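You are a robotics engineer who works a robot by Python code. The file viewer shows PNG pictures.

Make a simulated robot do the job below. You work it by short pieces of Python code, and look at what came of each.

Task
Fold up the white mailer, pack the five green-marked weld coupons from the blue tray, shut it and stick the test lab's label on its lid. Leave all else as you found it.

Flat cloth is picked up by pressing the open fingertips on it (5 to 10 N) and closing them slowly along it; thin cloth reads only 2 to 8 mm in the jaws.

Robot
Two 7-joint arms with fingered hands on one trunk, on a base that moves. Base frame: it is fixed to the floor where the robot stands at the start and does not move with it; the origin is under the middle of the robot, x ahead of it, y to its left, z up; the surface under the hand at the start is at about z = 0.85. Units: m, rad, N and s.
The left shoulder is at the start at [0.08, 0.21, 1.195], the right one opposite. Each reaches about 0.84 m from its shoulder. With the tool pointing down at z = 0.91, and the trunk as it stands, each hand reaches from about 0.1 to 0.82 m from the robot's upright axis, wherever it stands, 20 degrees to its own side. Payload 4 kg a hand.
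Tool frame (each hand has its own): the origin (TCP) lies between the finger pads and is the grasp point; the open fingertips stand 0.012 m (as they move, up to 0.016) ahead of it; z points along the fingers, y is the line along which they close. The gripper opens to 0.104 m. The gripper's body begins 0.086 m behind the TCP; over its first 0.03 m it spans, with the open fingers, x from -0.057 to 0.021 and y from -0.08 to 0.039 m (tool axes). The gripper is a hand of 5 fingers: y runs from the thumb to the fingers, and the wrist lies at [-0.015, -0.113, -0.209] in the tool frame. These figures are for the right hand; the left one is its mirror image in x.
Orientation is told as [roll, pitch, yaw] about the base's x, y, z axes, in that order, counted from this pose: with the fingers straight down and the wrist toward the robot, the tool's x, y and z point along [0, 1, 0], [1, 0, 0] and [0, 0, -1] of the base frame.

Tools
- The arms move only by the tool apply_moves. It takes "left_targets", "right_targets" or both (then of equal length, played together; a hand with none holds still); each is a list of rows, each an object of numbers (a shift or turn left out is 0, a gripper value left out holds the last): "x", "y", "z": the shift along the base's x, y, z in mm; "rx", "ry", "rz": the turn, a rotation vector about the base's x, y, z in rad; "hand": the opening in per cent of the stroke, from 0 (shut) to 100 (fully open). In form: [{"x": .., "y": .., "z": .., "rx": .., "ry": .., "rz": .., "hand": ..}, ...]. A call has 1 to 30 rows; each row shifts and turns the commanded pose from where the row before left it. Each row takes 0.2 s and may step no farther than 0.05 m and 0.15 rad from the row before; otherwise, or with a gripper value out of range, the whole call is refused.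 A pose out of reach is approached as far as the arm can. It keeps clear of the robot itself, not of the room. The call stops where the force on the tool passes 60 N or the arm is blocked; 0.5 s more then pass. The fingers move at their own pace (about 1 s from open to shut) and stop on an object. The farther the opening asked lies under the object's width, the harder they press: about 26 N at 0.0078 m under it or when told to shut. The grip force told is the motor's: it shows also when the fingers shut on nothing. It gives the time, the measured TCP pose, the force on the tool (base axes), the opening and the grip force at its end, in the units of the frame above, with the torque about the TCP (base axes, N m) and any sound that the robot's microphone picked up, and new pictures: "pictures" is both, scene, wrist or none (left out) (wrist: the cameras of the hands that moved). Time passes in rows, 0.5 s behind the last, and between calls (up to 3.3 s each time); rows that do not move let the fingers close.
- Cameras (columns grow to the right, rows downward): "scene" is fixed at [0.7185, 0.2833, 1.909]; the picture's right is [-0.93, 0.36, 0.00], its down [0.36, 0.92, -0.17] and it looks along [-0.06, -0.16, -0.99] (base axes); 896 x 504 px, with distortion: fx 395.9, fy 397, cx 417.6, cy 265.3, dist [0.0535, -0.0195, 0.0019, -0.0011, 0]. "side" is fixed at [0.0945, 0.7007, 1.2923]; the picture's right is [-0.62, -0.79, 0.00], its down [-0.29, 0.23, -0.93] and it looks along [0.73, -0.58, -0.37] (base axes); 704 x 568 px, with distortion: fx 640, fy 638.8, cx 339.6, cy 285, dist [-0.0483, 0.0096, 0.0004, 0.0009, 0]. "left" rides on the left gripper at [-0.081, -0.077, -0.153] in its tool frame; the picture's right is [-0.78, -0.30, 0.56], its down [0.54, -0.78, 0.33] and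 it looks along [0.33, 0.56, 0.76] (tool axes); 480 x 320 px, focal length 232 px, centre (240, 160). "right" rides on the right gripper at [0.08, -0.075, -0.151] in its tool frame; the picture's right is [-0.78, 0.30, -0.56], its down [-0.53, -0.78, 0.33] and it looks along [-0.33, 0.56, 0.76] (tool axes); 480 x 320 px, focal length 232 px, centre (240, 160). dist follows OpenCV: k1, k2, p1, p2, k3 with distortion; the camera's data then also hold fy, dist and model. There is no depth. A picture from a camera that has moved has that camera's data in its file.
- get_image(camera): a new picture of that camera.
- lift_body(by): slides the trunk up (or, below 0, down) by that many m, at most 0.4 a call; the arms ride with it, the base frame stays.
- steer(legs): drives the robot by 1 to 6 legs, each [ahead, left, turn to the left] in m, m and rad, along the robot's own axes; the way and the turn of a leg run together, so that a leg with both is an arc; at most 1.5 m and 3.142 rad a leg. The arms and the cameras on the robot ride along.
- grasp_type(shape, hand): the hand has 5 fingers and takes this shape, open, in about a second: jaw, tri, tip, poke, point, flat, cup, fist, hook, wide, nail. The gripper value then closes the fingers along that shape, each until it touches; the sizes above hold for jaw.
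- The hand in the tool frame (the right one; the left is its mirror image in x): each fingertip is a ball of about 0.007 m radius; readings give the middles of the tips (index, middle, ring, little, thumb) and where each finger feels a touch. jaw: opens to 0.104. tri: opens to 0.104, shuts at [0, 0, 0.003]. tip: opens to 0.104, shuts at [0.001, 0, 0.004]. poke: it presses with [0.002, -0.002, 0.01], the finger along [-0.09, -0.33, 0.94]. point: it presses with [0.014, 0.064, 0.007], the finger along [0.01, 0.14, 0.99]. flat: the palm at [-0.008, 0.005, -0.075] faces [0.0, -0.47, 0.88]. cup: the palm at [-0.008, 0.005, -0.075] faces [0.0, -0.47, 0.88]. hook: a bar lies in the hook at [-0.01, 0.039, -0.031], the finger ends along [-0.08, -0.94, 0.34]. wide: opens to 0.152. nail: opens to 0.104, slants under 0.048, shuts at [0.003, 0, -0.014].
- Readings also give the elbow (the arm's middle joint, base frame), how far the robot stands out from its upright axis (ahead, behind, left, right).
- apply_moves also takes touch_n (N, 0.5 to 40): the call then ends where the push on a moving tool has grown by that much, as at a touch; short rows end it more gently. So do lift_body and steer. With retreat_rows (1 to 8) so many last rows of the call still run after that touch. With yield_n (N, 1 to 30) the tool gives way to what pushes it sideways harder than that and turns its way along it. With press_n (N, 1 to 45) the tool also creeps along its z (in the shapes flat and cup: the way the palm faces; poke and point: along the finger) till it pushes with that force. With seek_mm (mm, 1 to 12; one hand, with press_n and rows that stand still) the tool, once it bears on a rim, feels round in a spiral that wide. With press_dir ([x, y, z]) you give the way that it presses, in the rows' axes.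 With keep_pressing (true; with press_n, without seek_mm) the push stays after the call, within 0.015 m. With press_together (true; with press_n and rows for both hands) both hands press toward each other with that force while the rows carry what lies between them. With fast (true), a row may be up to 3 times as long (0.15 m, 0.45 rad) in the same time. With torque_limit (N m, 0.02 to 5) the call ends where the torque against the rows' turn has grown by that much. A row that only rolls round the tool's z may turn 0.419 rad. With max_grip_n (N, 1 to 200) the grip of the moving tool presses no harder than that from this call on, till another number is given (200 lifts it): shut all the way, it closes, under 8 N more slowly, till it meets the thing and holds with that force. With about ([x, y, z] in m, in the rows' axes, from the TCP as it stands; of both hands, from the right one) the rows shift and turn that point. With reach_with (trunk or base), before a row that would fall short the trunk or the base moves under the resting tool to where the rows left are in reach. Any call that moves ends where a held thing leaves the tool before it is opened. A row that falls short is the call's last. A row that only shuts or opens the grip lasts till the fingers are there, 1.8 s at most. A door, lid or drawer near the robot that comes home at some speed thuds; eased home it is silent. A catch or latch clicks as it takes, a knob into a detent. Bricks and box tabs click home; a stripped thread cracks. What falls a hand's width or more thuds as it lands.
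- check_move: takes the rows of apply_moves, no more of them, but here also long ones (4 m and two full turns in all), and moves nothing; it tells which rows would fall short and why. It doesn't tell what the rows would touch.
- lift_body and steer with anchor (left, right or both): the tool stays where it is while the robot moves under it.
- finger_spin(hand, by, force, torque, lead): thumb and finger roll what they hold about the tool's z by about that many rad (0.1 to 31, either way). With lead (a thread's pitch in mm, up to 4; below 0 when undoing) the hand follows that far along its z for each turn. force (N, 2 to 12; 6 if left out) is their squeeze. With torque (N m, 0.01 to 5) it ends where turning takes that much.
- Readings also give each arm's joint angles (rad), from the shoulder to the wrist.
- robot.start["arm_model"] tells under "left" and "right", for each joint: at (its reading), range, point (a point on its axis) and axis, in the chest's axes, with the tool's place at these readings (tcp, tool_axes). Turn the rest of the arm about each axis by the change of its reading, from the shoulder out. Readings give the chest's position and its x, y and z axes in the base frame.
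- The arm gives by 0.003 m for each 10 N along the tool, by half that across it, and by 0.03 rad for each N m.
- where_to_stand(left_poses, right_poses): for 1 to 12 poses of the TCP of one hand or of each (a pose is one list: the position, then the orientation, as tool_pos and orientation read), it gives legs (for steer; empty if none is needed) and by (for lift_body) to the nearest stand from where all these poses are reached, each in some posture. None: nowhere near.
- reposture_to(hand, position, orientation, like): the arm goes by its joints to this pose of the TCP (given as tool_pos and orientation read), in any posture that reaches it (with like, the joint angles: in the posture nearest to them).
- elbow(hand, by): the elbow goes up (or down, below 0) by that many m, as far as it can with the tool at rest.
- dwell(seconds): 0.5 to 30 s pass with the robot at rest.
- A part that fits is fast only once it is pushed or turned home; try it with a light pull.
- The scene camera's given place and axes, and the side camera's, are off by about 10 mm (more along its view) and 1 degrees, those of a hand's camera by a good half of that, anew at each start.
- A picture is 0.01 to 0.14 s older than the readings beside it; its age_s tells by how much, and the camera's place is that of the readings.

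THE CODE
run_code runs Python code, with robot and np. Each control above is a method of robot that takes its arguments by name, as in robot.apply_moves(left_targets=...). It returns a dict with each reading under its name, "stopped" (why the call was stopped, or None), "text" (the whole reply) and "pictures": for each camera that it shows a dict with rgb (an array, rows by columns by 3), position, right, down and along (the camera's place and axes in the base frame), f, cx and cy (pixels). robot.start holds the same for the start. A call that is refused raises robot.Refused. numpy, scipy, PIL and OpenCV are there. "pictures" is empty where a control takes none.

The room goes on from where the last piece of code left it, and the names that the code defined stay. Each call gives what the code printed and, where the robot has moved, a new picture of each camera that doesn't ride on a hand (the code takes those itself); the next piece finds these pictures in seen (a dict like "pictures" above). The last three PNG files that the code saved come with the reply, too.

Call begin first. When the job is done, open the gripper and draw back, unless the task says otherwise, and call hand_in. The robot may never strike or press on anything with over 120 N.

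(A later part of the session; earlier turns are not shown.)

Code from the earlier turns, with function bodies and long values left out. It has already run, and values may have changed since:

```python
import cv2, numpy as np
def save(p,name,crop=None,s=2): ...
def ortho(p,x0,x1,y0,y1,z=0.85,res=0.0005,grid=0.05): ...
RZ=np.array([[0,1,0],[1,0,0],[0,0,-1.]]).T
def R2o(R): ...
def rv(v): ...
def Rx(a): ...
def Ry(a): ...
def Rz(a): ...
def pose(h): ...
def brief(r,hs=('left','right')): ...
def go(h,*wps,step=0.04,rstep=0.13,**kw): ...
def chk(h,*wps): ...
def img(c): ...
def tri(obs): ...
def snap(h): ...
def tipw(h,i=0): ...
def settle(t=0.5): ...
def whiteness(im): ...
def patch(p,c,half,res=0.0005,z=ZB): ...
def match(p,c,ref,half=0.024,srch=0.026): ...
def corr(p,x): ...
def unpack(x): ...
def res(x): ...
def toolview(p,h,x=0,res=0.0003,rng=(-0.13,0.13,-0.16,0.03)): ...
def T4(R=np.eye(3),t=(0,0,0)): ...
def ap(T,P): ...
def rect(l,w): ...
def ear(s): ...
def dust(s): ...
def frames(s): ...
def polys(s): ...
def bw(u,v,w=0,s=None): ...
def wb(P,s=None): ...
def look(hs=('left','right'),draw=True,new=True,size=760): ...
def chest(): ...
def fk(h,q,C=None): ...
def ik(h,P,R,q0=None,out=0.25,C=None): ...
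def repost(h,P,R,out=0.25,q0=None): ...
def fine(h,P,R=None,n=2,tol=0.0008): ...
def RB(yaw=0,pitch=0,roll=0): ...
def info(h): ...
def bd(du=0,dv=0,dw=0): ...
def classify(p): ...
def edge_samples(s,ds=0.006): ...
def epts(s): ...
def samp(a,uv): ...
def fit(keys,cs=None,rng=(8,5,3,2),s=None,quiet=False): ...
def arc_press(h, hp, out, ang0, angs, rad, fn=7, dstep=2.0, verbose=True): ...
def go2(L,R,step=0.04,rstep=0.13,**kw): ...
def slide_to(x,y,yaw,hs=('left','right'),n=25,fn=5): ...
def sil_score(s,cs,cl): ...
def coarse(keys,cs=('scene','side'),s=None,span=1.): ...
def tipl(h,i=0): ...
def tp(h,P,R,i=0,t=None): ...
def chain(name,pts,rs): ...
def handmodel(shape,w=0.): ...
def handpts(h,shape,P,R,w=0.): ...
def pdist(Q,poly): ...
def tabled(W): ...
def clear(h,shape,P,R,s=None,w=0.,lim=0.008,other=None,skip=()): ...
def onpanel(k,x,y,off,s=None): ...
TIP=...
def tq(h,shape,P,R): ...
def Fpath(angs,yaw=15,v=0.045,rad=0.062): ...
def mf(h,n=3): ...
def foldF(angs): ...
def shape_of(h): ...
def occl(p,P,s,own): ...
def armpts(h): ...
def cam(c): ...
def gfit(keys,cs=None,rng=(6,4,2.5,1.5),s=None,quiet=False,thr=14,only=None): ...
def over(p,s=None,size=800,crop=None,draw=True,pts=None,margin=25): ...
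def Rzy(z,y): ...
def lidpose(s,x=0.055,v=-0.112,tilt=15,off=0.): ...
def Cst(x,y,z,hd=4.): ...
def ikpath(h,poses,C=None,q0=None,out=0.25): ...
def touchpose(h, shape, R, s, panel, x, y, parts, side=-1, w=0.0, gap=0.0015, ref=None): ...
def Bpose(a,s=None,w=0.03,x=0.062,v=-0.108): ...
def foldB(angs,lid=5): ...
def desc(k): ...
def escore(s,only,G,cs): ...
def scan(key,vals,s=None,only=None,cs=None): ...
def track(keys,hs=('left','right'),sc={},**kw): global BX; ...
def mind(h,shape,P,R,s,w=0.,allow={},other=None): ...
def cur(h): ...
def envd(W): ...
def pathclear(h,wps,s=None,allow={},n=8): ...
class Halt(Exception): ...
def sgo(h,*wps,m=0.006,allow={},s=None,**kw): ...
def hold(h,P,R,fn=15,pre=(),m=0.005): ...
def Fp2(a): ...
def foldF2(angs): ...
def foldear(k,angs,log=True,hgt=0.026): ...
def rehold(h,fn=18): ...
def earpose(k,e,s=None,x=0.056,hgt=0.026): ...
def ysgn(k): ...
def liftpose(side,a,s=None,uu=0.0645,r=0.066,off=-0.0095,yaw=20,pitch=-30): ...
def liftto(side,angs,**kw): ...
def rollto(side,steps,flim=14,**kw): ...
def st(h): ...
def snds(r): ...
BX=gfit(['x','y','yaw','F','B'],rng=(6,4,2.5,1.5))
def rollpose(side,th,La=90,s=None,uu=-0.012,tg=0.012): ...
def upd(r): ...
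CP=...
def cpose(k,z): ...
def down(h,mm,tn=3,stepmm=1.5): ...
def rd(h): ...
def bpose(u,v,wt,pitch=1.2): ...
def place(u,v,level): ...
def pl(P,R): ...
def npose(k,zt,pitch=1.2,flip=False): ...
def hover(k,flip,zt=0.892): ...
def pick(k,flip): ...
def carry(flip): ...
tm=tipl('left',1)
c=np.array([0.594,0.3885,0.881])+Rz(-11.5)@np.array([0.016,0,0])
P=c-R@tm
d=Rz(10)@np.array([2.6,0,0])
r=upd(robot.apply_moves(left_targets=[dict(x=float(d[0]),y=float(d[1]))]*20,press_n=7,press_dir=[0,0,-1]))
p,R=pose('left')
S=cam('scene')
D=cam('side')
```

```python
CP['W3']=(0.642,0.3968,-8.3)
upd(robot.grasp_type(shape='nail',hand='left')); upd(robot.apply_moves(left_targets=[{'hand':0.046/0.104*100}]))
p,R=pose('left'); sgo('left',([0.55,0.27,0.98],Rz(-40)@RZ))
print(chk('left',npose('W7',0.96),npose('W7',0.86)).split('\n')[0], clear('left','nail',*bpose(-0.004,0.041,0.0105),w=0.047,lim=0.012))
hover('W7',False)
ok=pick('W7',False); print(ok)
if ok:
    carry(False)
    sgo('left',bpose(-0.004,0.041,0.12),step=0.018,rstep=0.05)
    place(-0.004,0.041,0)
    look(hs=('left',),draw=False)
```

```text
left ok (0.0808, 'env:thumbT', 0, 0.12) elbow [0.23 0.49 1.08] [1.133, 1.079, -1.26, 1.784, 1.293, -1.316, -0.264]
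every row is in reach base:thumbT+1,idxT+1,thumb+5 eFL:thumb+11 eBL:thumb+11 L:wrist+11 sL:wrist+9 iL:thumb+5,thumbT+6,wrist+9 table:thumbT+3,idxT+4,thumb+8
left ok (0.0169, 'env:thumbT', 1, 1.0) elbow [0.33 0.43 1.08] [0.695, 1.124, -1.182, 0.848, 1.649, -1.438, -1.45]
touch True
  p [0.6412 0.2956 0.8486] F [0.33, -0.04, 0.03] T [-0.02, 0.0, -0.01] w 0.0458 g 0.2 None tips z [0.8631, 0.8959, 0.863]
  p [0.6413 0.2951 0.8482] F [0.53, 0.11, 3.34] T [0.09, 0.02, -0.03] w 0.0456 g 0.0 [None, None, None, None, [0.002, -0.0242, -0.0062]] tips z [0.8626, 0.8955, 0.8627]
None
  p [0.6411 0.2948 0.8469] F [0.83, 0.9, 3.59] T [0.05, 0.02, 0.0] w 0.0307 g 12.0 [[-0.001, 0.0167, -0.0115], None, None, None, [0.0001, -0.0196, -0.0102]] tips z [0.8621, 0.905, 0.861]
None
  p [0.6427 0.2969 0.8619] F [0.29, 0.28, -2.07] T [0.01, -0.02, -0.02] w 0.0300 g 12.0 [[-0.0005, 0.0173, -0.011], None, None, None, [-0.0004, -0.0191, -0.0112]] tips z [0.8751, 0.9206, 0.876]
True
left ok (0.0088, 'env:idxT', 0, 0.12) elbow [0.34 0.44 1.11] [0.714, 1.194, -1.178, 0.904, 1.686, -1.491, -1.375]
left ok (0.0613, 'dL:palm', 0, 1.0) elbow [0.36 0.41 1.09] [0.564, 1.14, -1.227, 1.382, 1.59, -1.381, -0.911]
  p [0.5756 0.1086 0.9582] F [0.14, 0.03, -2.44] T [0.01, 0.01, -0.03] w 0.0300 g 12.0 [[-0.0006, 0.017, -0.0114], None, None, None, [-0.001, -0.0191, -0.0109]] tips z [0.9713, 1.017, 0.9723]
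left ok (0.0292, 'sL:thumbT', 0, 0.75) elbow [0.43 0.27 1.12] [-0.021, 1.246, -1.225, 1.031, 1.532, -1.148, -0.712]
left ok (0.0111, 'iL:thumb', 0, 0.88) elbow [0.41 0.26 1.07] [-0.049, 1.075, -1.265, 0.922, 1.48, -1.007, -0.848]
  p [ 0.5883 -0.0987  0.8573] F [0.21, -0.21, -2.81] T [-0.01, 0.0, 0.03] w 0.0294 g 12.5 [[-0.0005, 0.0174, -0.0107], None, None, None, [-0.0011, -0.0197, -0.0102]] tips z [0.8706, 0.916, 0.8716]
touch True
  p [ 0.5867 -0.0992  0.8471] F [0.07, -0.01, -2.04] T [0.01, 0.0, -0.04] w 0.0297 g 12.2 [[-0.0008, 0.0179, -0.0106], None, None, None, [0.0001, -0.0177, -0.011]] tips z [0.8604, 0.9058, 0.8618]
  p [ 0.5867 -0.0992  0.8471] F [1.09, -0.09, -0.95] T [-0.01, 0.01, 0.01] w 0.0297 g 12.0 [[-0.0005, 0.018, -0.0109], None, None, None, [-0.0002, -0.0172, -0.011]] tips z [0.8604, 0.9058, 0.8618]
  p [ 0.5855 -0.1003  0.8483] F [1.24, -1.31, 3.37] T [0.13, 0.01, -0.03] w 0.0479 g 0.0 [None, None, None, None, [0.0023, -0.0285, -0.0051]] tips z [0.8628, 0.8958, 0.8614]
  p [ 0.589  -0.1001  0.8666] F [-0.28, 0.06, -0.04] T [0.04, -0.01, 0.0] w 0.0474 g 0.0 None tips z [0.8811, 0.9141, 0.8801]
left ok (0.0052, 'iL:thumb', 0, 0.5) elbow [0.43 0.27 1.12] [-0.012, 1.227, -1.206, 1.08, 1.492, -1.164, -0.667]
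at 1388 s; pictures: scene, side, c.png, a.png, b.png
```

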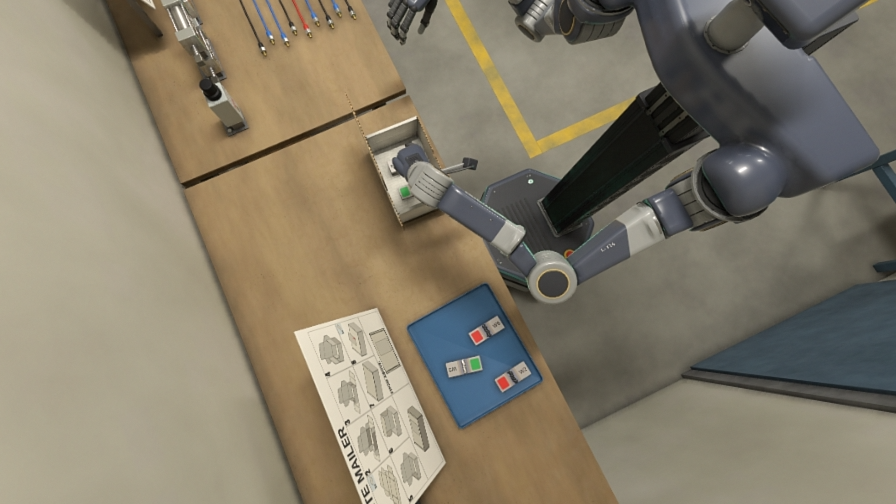

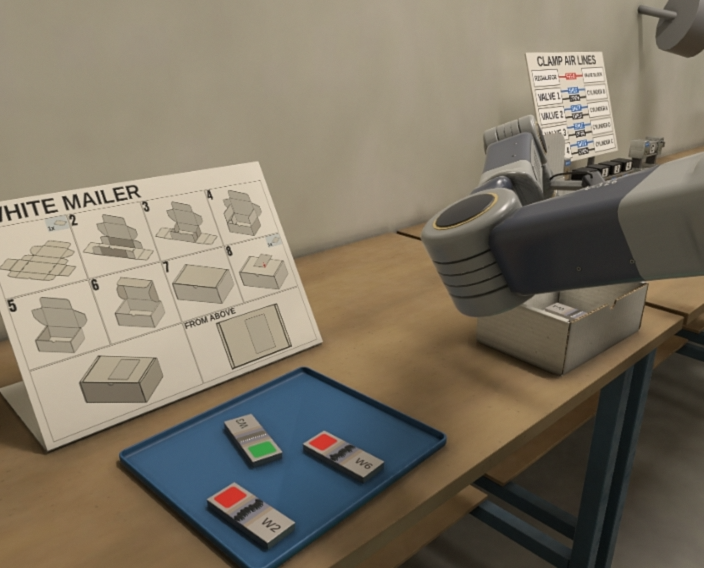

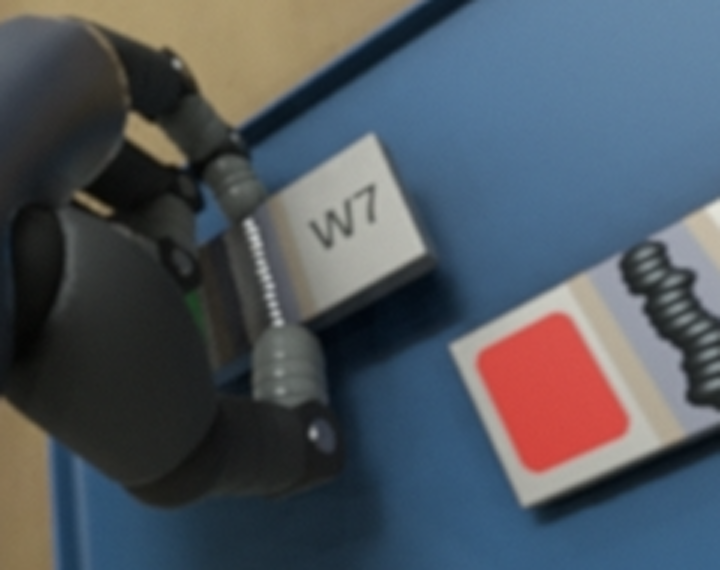

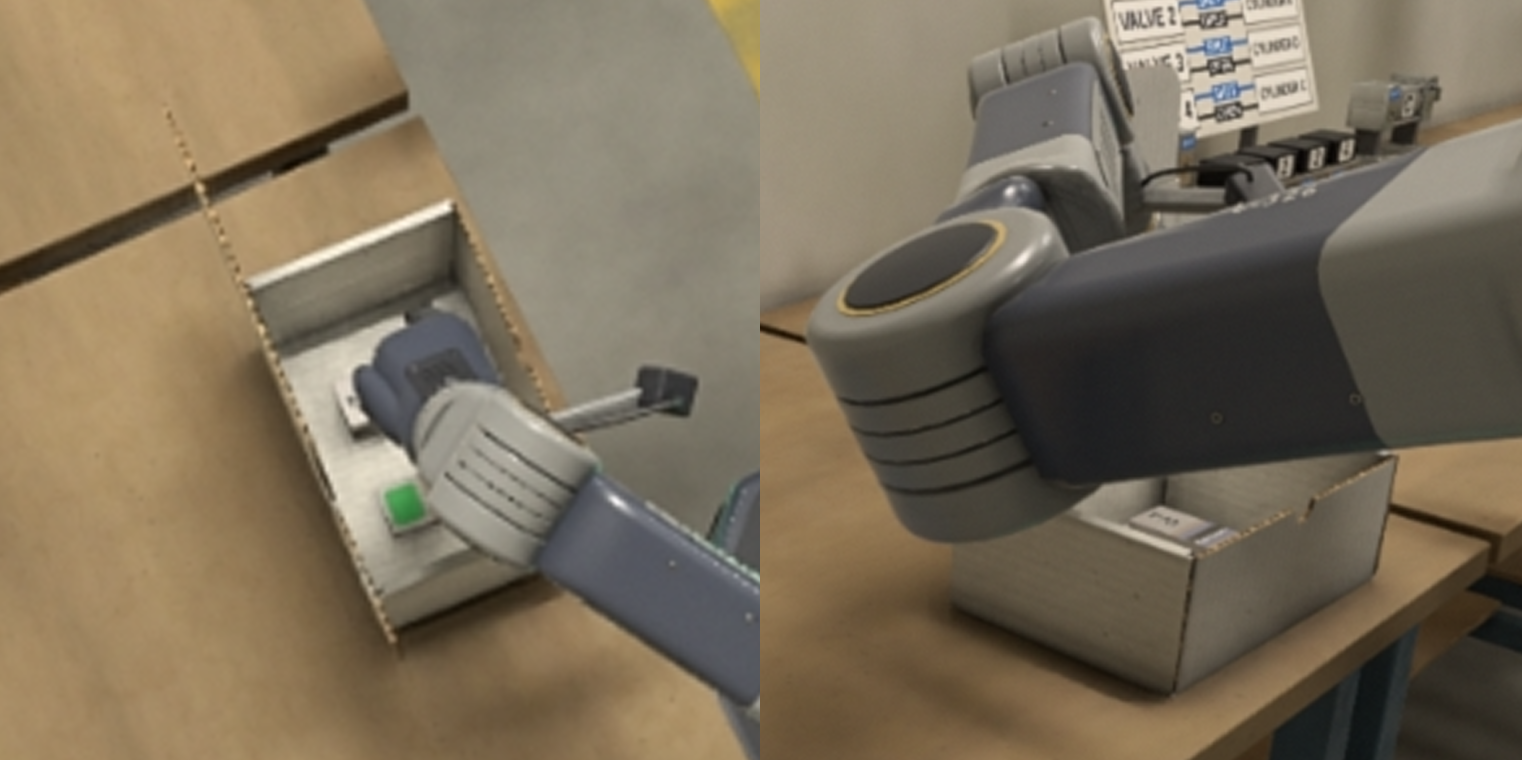

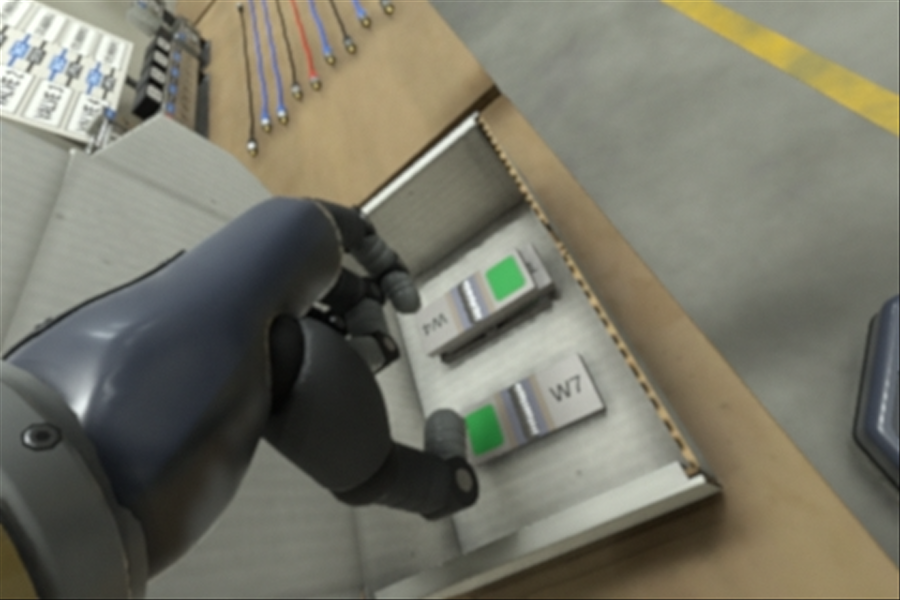

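```python
sgo('left',bpose(-0.01,0.25,0.125))
t0=chk('left',npose('W3',0.96),npose('W3',0.86)).split('\n')[0]; print(t0[:200])
flip=not t0.startswith('every')
if flip: sgo('left',(np.array([0.62,0.33,0.97]),Rz(-10)@RZ))
print(chk('left',npose('W3',0.96,flip=flip),npose('W3',0.86,flip=flip)).split('\n')[0][:200])
hover('W3',flip)
ok=pick('W3',flip); print(ok)
if ok:
    carry(flip)
    sgo('left',bpose(-0.008,0.041,0.12),step=0.018,rstep=0.05)
    place(-0.008,0.041,1)
    sgo('left',bpose(-0.03,0.2,0.17))
    track(['x','y','yaw','B'],hs=('left',)); look(hs=('left',),draw=False,new=False)
```

```text
left ok (0.0327, 'sL:idxT', 0, 0.5) elbow [0.36 0.41 1.09] [0.571, 1.133, -1.216, 1.396, 1.58, -1.384, -0.904]
left hand would fall short: row 2 (row 2: joint 4 at its end (1 is at the shoulder); short by 0.07 m and 0.0 rad; the last pose is in reach with the trunk moved by -0.1 m; with reach_with the robot lo
left ok (0.0843, 'dL:idx', 0, 0.12) elbow [0.25 0.48 1.08] [1.038, 1.07, -1.22, 1.616, 0.953, -1.26, 0.168]
every row is in reach
left ok (0.0169, 'env:thumbT', 1, 1.0) elbow [0.33 0.4  1.05] [0.602, 0.981, -1.171, 1.178, 0.211, -1.775, 1.681]
touch True
  p [0.6428 0.3976 0.8497] F [-0.06, -0.3, 1.07] T [-0.02, -0.01, -0.01] w 0.0472 g 0.0 [None, None, None, None, [0.0028, -0.0261, -0.0056]] tips z [0.8644, 0.8971, 0.8641]
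  p [0.6428 0.3975 0.8495] F [-0.78, 0.14, 3.4] T [-0.09, 0.05, 0.01] w 0.0474 g 0.0 [None, None, None, None, [0.0028, -0.026, -0.0064]] tips z [0.8642, 0.8969, 0.8639]
None
  p [0.6416 0.3969 0.8473] F [-0.74, -0.24, 3.04] T [-0.05, -0.02, 0.04] w 0.0317 g 11.7 [[-0.0028, 0.0199, -0.0128], None, None, None, [-0.0004, -0.018, -0.0099]] tips z [0.8614, 0.9053, 0.861]
None
  p [0.6412 0.3977 0.8632] F [-0.21, 0.18, -1.71] T [-0.01, -0.05, -0.01] w 0.0310 g 12.0 [[-0.002, 0.0191, -0.0127], None, None, None, [0.0, -0.0169, -0.0112]] tips z [0.8772, 0.9212, 0.8769]
True
left ok (0.01, 'env:thumbT', 0, 0.12) elbow [0.34 0.41 1.06] [0.599, 1.03, -1.122, 1.234, 0.216, -1.855, 1.642]
left ok (0.0613, 'dL:palm', 1, 1.0) elbow [0.36 0.42 1.1 ] [0.572, 1.157, -1.255, 1.386, 1.614, -1.353, -0.906]
  p [0.5763 0.1056 0.9593] F [-0.08, -0.05, -2.61] T [0.02, -0.01, -0.02] w 0.0310 g 12.3 [[-0.0009, 0.0189, -0.0126], None, None, None, [0.0001, -0.0165, -0.0096]] tips z [0.973, 1.0173, 0.9732]
left ok (0.0295, 'sL:thumbT', 0, 0.75) elbow [0.43 0.27 1.13] [-0.002, 1.25, -1.25, 1.068, 1.531, -1.138, -0.675]
left ok (0.0109, 'iL:thumb', 0, 0.88) elbow [0.42 0.26 1.08] [-0.037, 1.096, -1.283, 0.953, 1.494, -1.012, -0.822]
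  p [ 0.5847 -0.0989  0.8668] F [0.07, 0.48, -2.21] T [-0.01, 0.01, -0.01] w 0.0315 g 11.7 [[-0.0008, 0.0195, -0.0115], None, None, None, [0.0005, -0.0172, -0.0096]] tips z [0.8804, 0.9248, 0.8808]
touch True
  p [ 0.5842 -0.0998  0.8554] F [-0.03, 0.67, -0.69] T [-0.05, 0.01, 0.0] w 0.0316 g 11.8 [[0.0004, 0.019, -0.0119], None, None, None, [0.0008, -0.0168, -0.0096]] tips z [0.8698, 0.9134, 0.8693]
  p [ 0.5841 -0.0999  0.8557] F [0.43, 0.08, 0.09] T [0.03, -0.02, -0.01] w 0.0458 g 0.1 None tips z [0.8706, 0.9031, 0.8694]
  p [ 0.5818 -0.0987  0.8752] F [0.25, 0.05, -0.38] T [0.05, -0.02, -0.03] w 0.0458 g 0.1 None tips z [0.8901, 0.9226, 0.8889]
left ok (0.005, 'iL:thumb', 0, 0.12) elbow [0.43 0.27 1.12] [-0.01, 1.236, -1.225, 1.087, 1.496, -1.15, -0.648]
left ok (0.0414, 'sL:thumbT', 0, 0.12) elbow [0.38 0.39 1.11] [0.469, 1.222, -1.194, 1.461, 1.602, -1.374, -0.724]
{'x': 0.5895, 'y': -0.137, 'yaw': 1.2, 'B': 84.8} n [760, 82, 449] med 0.49
at 1444 s; pictures: scene, side, c.png, a.png, b.png
```

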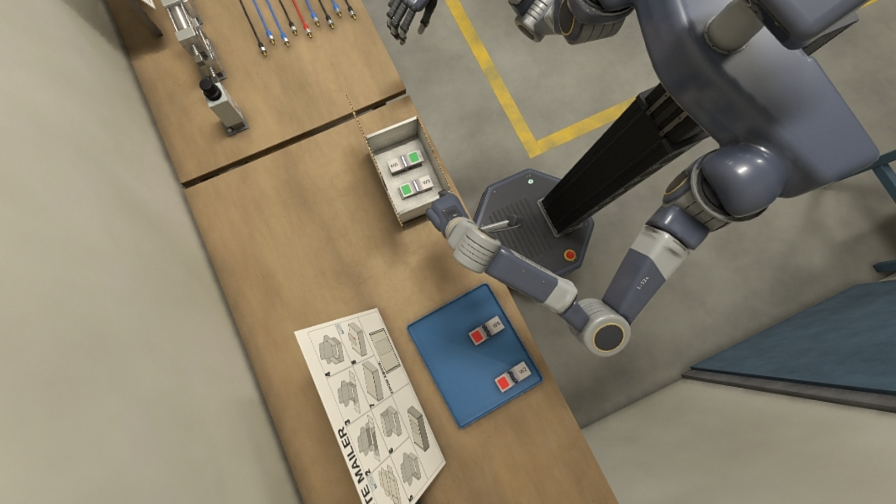

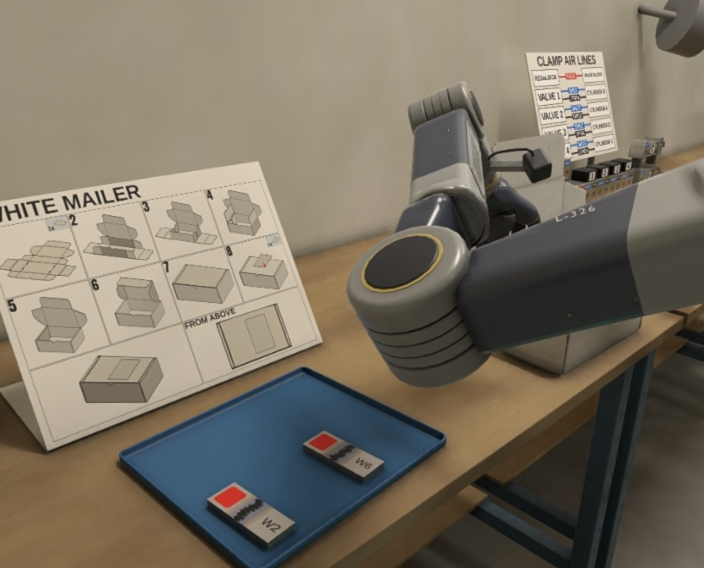

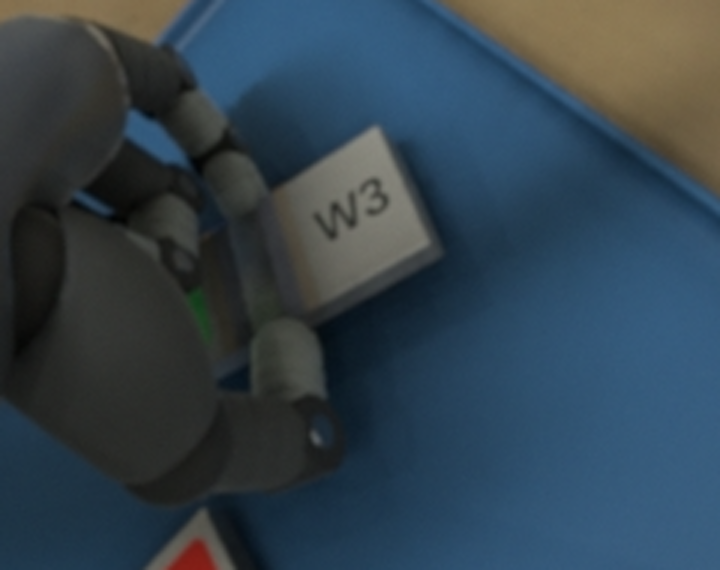

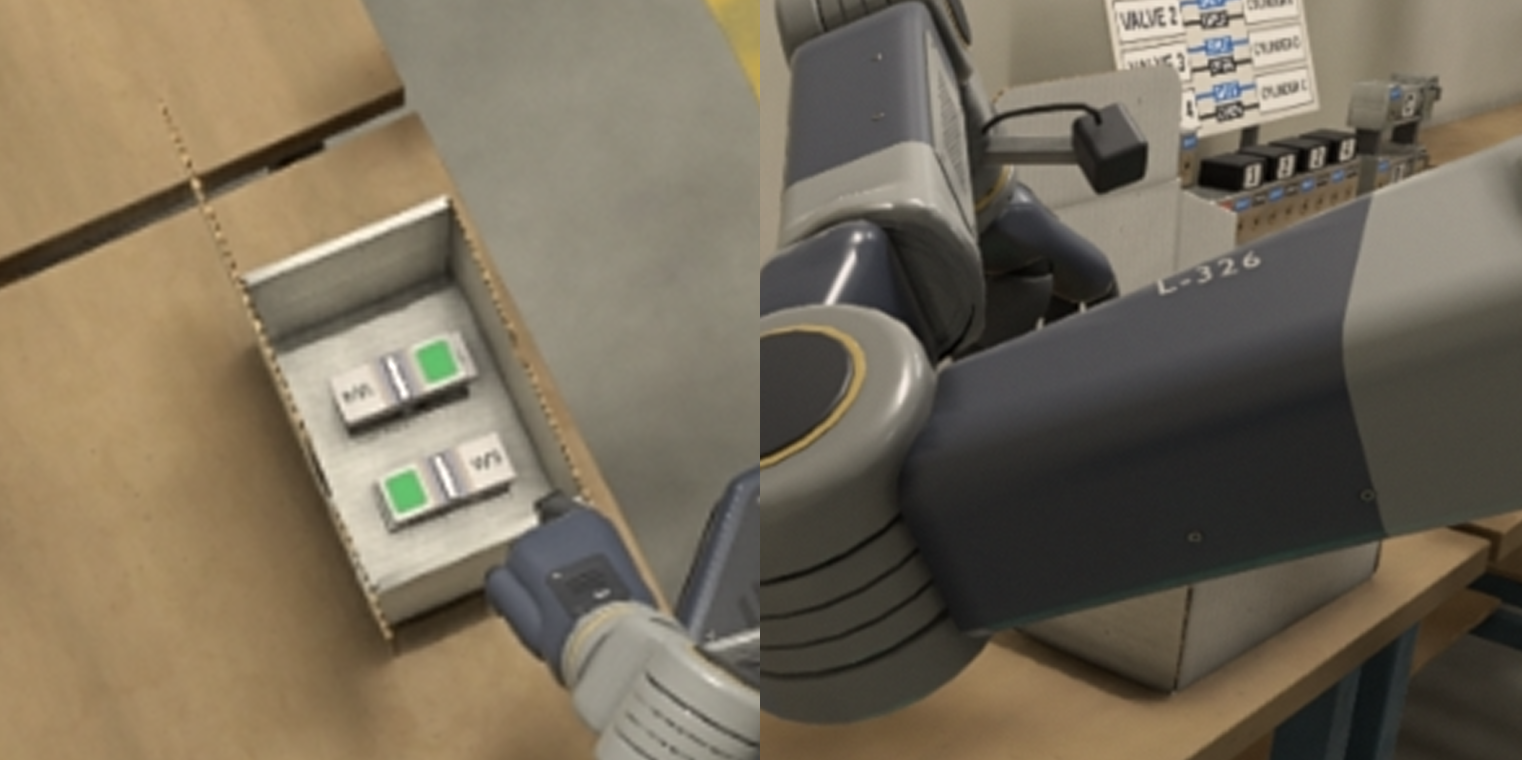

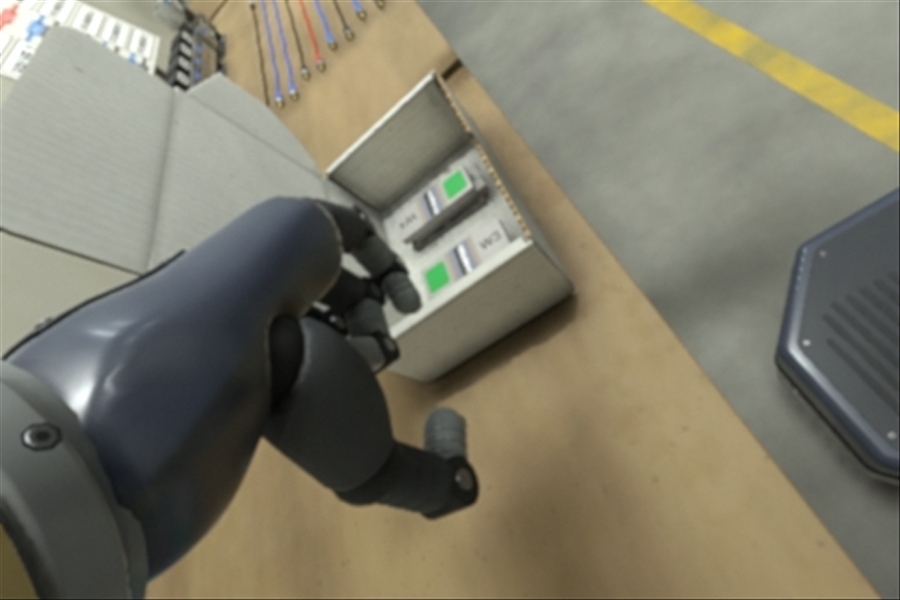

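```python
BX.update(x=0.5908,y=-0.139,yaw=1.4,B=85.3,lid=2,T=0)
def S_(**k): return dict(BX,**k)
def suppose(h,lid,sx=0.10,v=0.0,gap=0.0,yaw=25,pitch=-47):
    sg=-1 if h=='left' else 1; s=S_(lid=lid); R=RB(sg*yaw,pitch)
    return touchpose(h,'flat',R,s,'lid',sx,v,['midT','ringT','idxT'],side=1,gap=0.0015+gap,ref=TIP['flat'])
def tuckpose(lid,T,r=0.060,gap=0.,yaw=50,pitch=0,v=0.):
    s=S_(lid=lid,T=T); R=RB(yaw,pitch)
    return tq('right','point',onpanel('T',r,v,-0.0085-gap,s),R),s
SP=suppose('left',14); print(np.round(wb(SP[0]),3))
for lid,T in ((2,0),(14,0),(14,20),(14,45),(14,70),(14,90),(14,102)):
    (P,R),s=tuckpose(lid,T)
    print(lid,T,np.round(P,3),'R:',clear('right','point',P,R,s,lim=0.012,other=('left','flat',*SP,0.)),'| L:',clear('left','flat',*SP,s,lim=0.012))
print(robot.where_to_stand(left_poses=[pl(*SP)],right_poses=[pl(*tuckpose(l,t)[0]) for l,t in ((2,0),(14,45),(14,102))])['text'])
def cagepose(h,lid,ang=95,T=70,sx=0.105,hf=0.042,inw=0.04,rot=0.7,out=0.,back=0.,lid0=10):
    sg=1 if h=='left' else -1; k='dL' if sg>0 else 'dR'; s=S_(lid=lid,T=T,dL=ang,dR=ang)
    th=onpanel(k,hf,-sg*sx,-0.0085,s); ix=onpanel('lid',sx,sg*(0.105-inw),-0.0085,s)
    Fl=frames(s)['lid'][:3,:3]
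    y=ix-th; D=np.linalg.norm(y); y/=D
    al=BX['B']+lid-90; a2=np.radians(al*(1-rot))
    z=-(Fl[:,0]*np.cos(a2)-Fl[:,2]*np.sin(a2)); z=z-y*(z@y); z/=np.linalg.norm(z)
    R=np.c_[np.cross(y,z),y,z]
    P=(th+ix)/2-R@np.array([0,0,0.0035])+Fl[:,1]*sg*out-Fl[:,2]*back
    return P,R,D-0.015,s
for lid in (10,25,40,55,62):
    P,R,w,s=cagepose('left',lid); P2,R2,w2,_=cagepose('right',lid)
    print(lid,np.round(P,3),np.round(np.degrees(R2o(R))),round(w,4),clear('left','tip',P,R,s,w,lim=0.008,other=('right','tip',P2,R2,w2)))
print(robot.where_to_stand(left_poses=[pl(*cagepose('left',l)[:2]) for l in (10,35,62)],right_poses=[pl(*cagepose('right',l)[:2]) for l in (10,35,62)])['text'])
```

```text
[-0.001  0.015  0.09 ]
2 0 [ 0.661 -0.195  1.136] R: T:idx-4,idxT-3,mid+3 | L: 
14 0 [ 0.619 -0.196  1.135] R: T:idx-0,idxT+0,mid+5 | L: lid:midT+0,ringT+1
14 20 [ 0.598 -0.196  1.131] R: T:idxT+0,idx+6,mid+11 | L: lid:midT+0,ringT+1
14 45 [ 0.576 -0.197  1.117] R: T:idxT+0,idx+12 | L: lid:midT+0,ringT+1
14 70 [ 0.563 -0.197  1.094] R: T:idxT+1 | L: lid:midT+0,ringT+1
14 90 [ 0.56  -0.197  1.074] R: T:idxT+1 | L: lid:midT+0,ringT+1
14 102 [ 0.561 -0.197  1.061] R: T:idxT+1 | L: lid:midT+0,ringT+1
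legs: []
by: 0.0
10 [ 0.643 -0.05   1.039] [  2.  -4. -40.] 0.0529 lid:mid-8,ring-6,idxT-5 dL:thumbT-1,ring+0,mid+2 T:midT-7,mid-3,thumb-2
25 [ 0.616 -0.051  1.029] [ 10. -15. -42.] 0.0529 lid:mid-7,idxT-5,ring-5 dL:thumbT-1,ring-1,mid+0 T:midT-7,mid-3,ring-1
40 [ 0.593 -0.051  1.012] [ 18. -26. -46.] 0.0529 lid:mid-7,idxT-5,ring-3 dL:mid-1,thumbT-1,ring-1 T:midT-7,mid-3,ring+1
55 [ 0.576 -0.051  0.989] [ 28. -35. -53.] 0.0529 lid:mid-8,idxT-5,midT-2 dL:mid-3,midT-2,thumbT-1 T:midT-6,mid-2,ring+3
62 [ 0.569 -0.052  0.977] [ 34. -39. -57.] 0.0529 lid:mid-9,idxT-5,midT-3 dL:mid-4,midT-3,thumbT-1 T:midT-5,mid-2,ring+4
legs: []
by: 0.0
at 1444 s; pictures: scene, side
```

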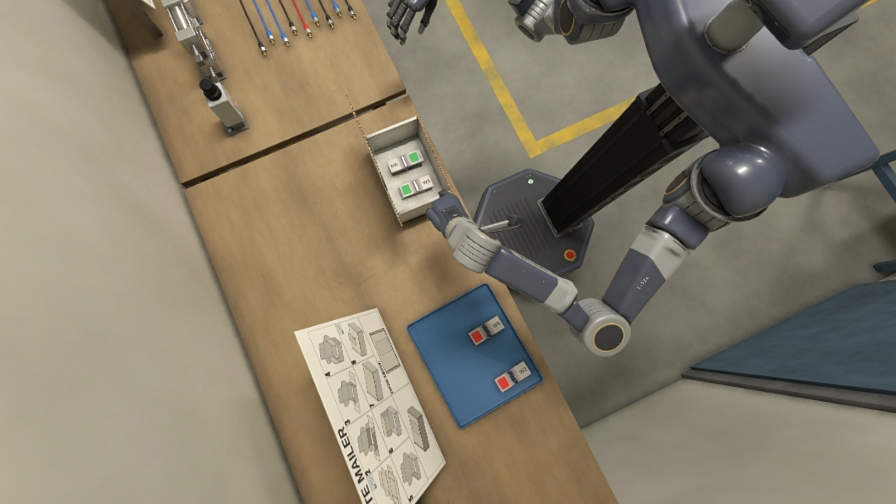

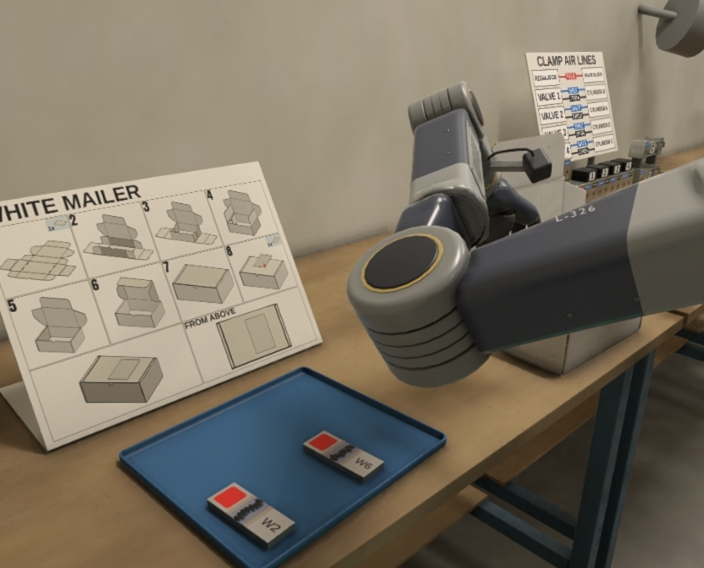

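```python
sgo('left',([0.5,0.2,1.04],RB(-45,-20)))
upd(robot.grasp_type(shape='flat',hand='left')); upd(robot.grasp_type(shape='point',hand='right'))
r=upd(robot.steer(legs=[[-0.045,-0.18,0]])); r=upd(robot.lift_body(by=0.08)); brief(r); print([l for l in r['text'].split('\n') if l.startswith(('robot x','chest'))])
track(['x','y','yaw','B'],hs=('left','right'))
SP=suppose('left',14)
print(chk('left',(SP[0]+Rz(BX['yaw'])@np.array([-0.08,0.03,0.02]),SP[1]),SP).split('\n')[0])
(P,R),s=tuckpose(2,0,gap=0.012)
print(chk('right',(P+[-0.05,-0.1,0.06],R),(P+[0,0,0.05],R),(P,R),*[tuckpose(l,t)[0] for l,t in ((14,0),(14,45),(14,102))]).split('\n')[0])
```

```text
left ok (0.0786, 'dL:lit', 0, 0.12) elbow [0.17 0.46 1.02] [1.328, 0.833, -1.236, 2.145, 1.299, -1.213, -0.265]
t=1452.2 stop=None
 l p=[0.4675, 0.017, 1.1176] o=[-0.2, -19.9, -43.3] F=[-0.6, 0.1, 0.2] w=0.0 g=0.1
 r p=[0.447, -0.5806, 1.1309] o=[-0.3, -19.9, 21.4] F=[0.5, -0.4, 0.8] w=0.0 g=0.0
['robot x, y, heading: [0.0528, -0.1586, 0.056]', 'chest position: [0.0525, -0.1587, 1.3031]', 'chest axes: [[0.9981, 0.0618, -0.0014], [-0.0618, 0.9981, 0.0004], [0.0014, -0.0003, 1.0]]']
{'x': 0.5899, 'y': -0.1393, 'yaw': 1.4, 'B': 84.9} n [874, 665, 590, 422] med 0.4
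every row is in reach
every row is in reach
at 1452 s; pictures: scene, side, a.png, b.png
```

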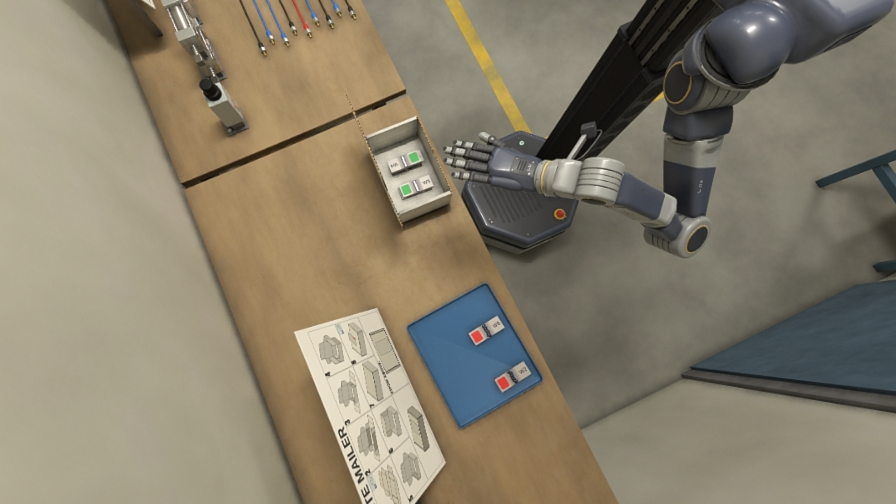

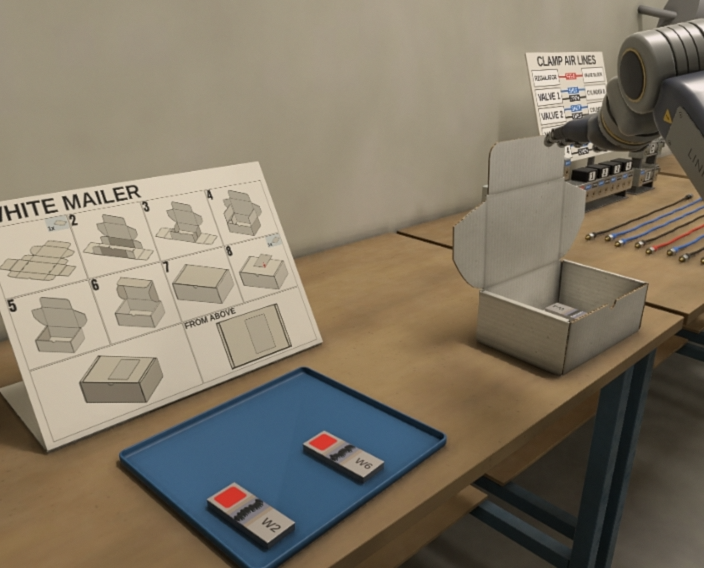

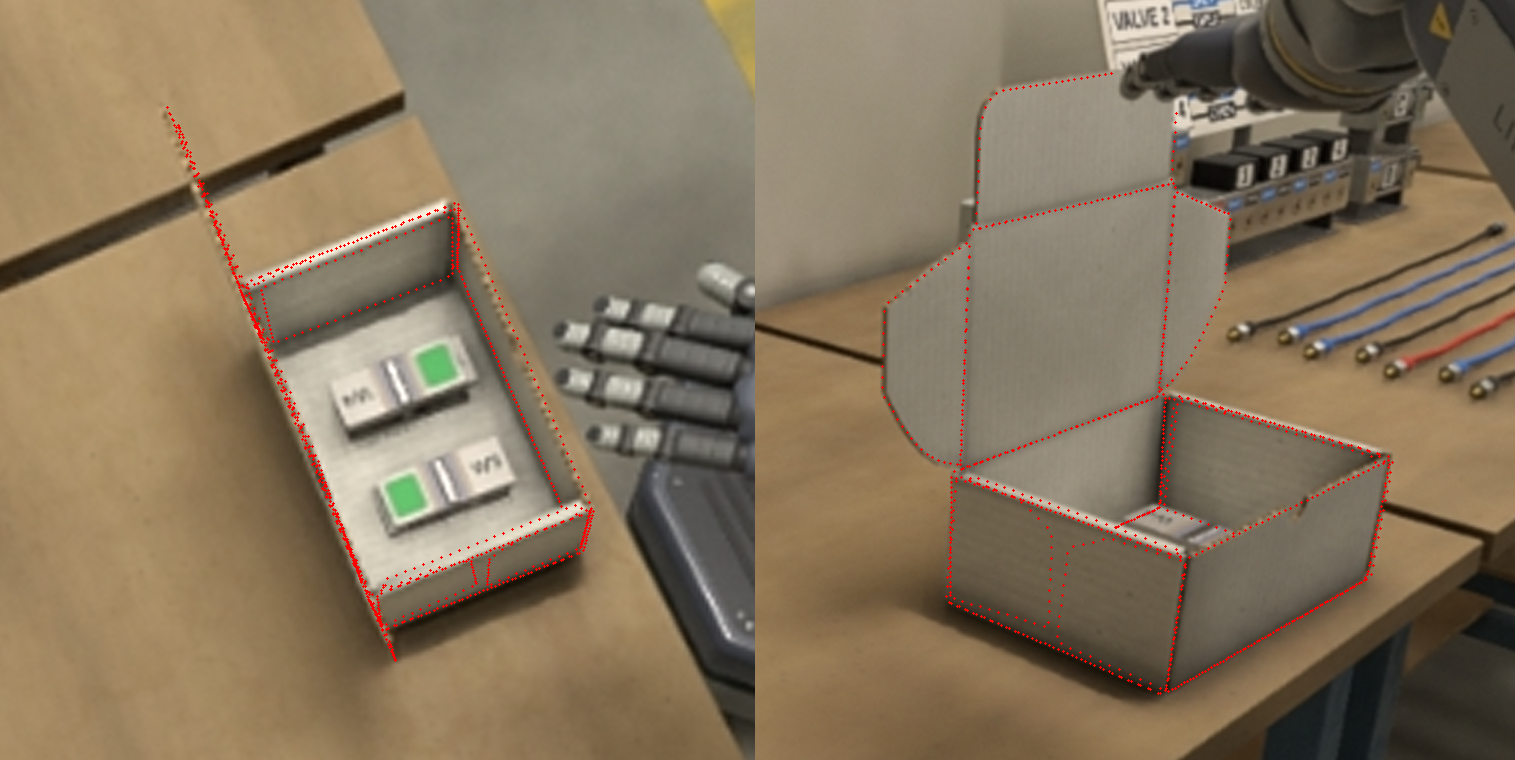

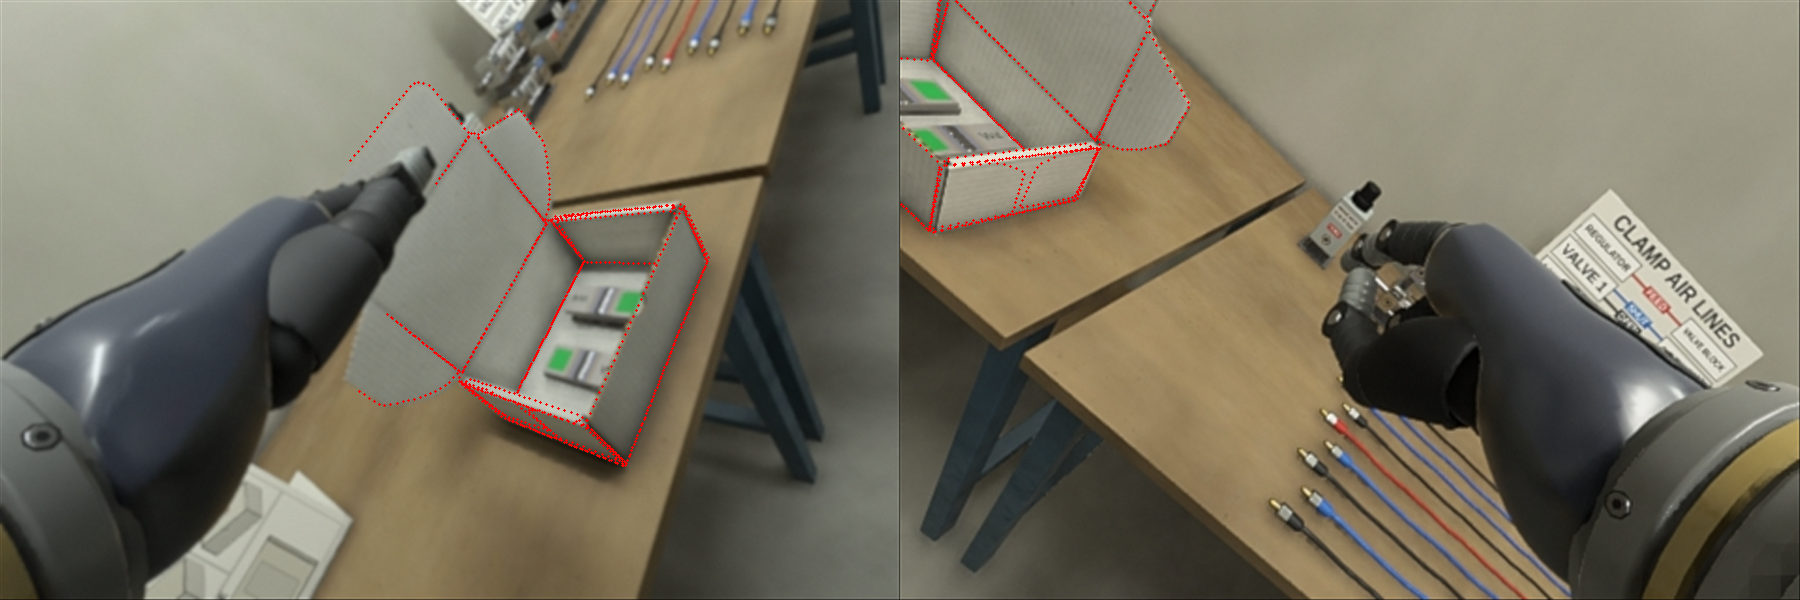

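```python
SP=suppose('left',14)
sgo('left',(SP[0]+Rz(BX['yaw'])@np.array([-0.08,0.03,0.02]),SP[1]),SP); fine('left',*SP)
(P,R),s=tuckpose(2,0,gap=0.014,r=0.062)
sgo('right',(P+[-0.05,-0.15,0.06],R),(P+[0,0,0.05],R),(P,R),m=0.004); fine('right',P,R)
def tuckto(steps,flim=12,**kw):
    for lid,T in steps:
        (P,R),s=tuckpose(lid,T,**kw); r=go('right',(P,R),step=0.006,quiet=True)
        r2=settle(); Q=Rz(BX['yaw']).T
        Fr=Q@np.array(r2['right_mean force']); Fl=Q@np.array(r2['left_mean force'])
        print(lid,T,'R',np.round(Fr,1),r2.get('right_touch') is not None,'L',np.round(Fl,1),r2.get('left_touch') is not None,np.round(wb(tipw('right',0)),4))
        if r['stopped'] or max(np.linalg.norm(Fr),np.linalg.norm(Fl))>flim: print('HALT'); break
tuckto([(4,0),(9,3),(14,8),(14,20),(14,32),(14,45)],r=0.062)
track(['x','y','yaw','lid','T'],sc={'lid':(5,22),'T':(25,60)},lid=14,T=45)
```

```text
left ok (0.0201, 'lid:ringT', 1, 1.0) elbow [0.12 0.12 1.01] [1.204, 0.185, -1.73, 1.503, -1.276, -0.037, 1.463]
right ok (0.0044, 'T:thumbT', 2, 1.0) elbow [ 0.41 -0.47  1.22] [0.4, 1.326, -0.991, 1.183, 1.229, -1.349, -0.213]
4 0 R [ 0.6 -0.2 -0.1] True L [-0.3  0.1 -0.5] False [9.480e-02 1.000e-04 2.882e-01]
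9 3 R [0.4 0.  0.2] True L [-0.   0.2  0.5] False [ 0.0734 -0.0011  0.2896]
14 8 R [ 3.2  0.7 -0.5] True L [-5.2  0.8 -2.2] True [ 0.0476 -0.0009  0.2891]
14 20 R [ 3.7 -1.4  2.2] True L [-6.2  0.  -3.1] True [ 0.0354 -0.0011  0.2844]
14 32 R [ 2.8 -1.1  3.9] True L [-5.8  0.3 -1.7] True [ 0.0273 -0.0006  0.2768]
14 45 R [ 4.2 -1.3  2.1] True L [-6.7  0.8 -2.5] True [ 0.0133 -0.0011  0.2676]
{'x': 0.5923, 'y': -0.1408, 'yaw': 1.2, 'lid': 13.3, 'T': 47.9} n [564, 375, 259, 421] med 0.29
at 1475 s; pictures: scene, side, a.png, b.png
```

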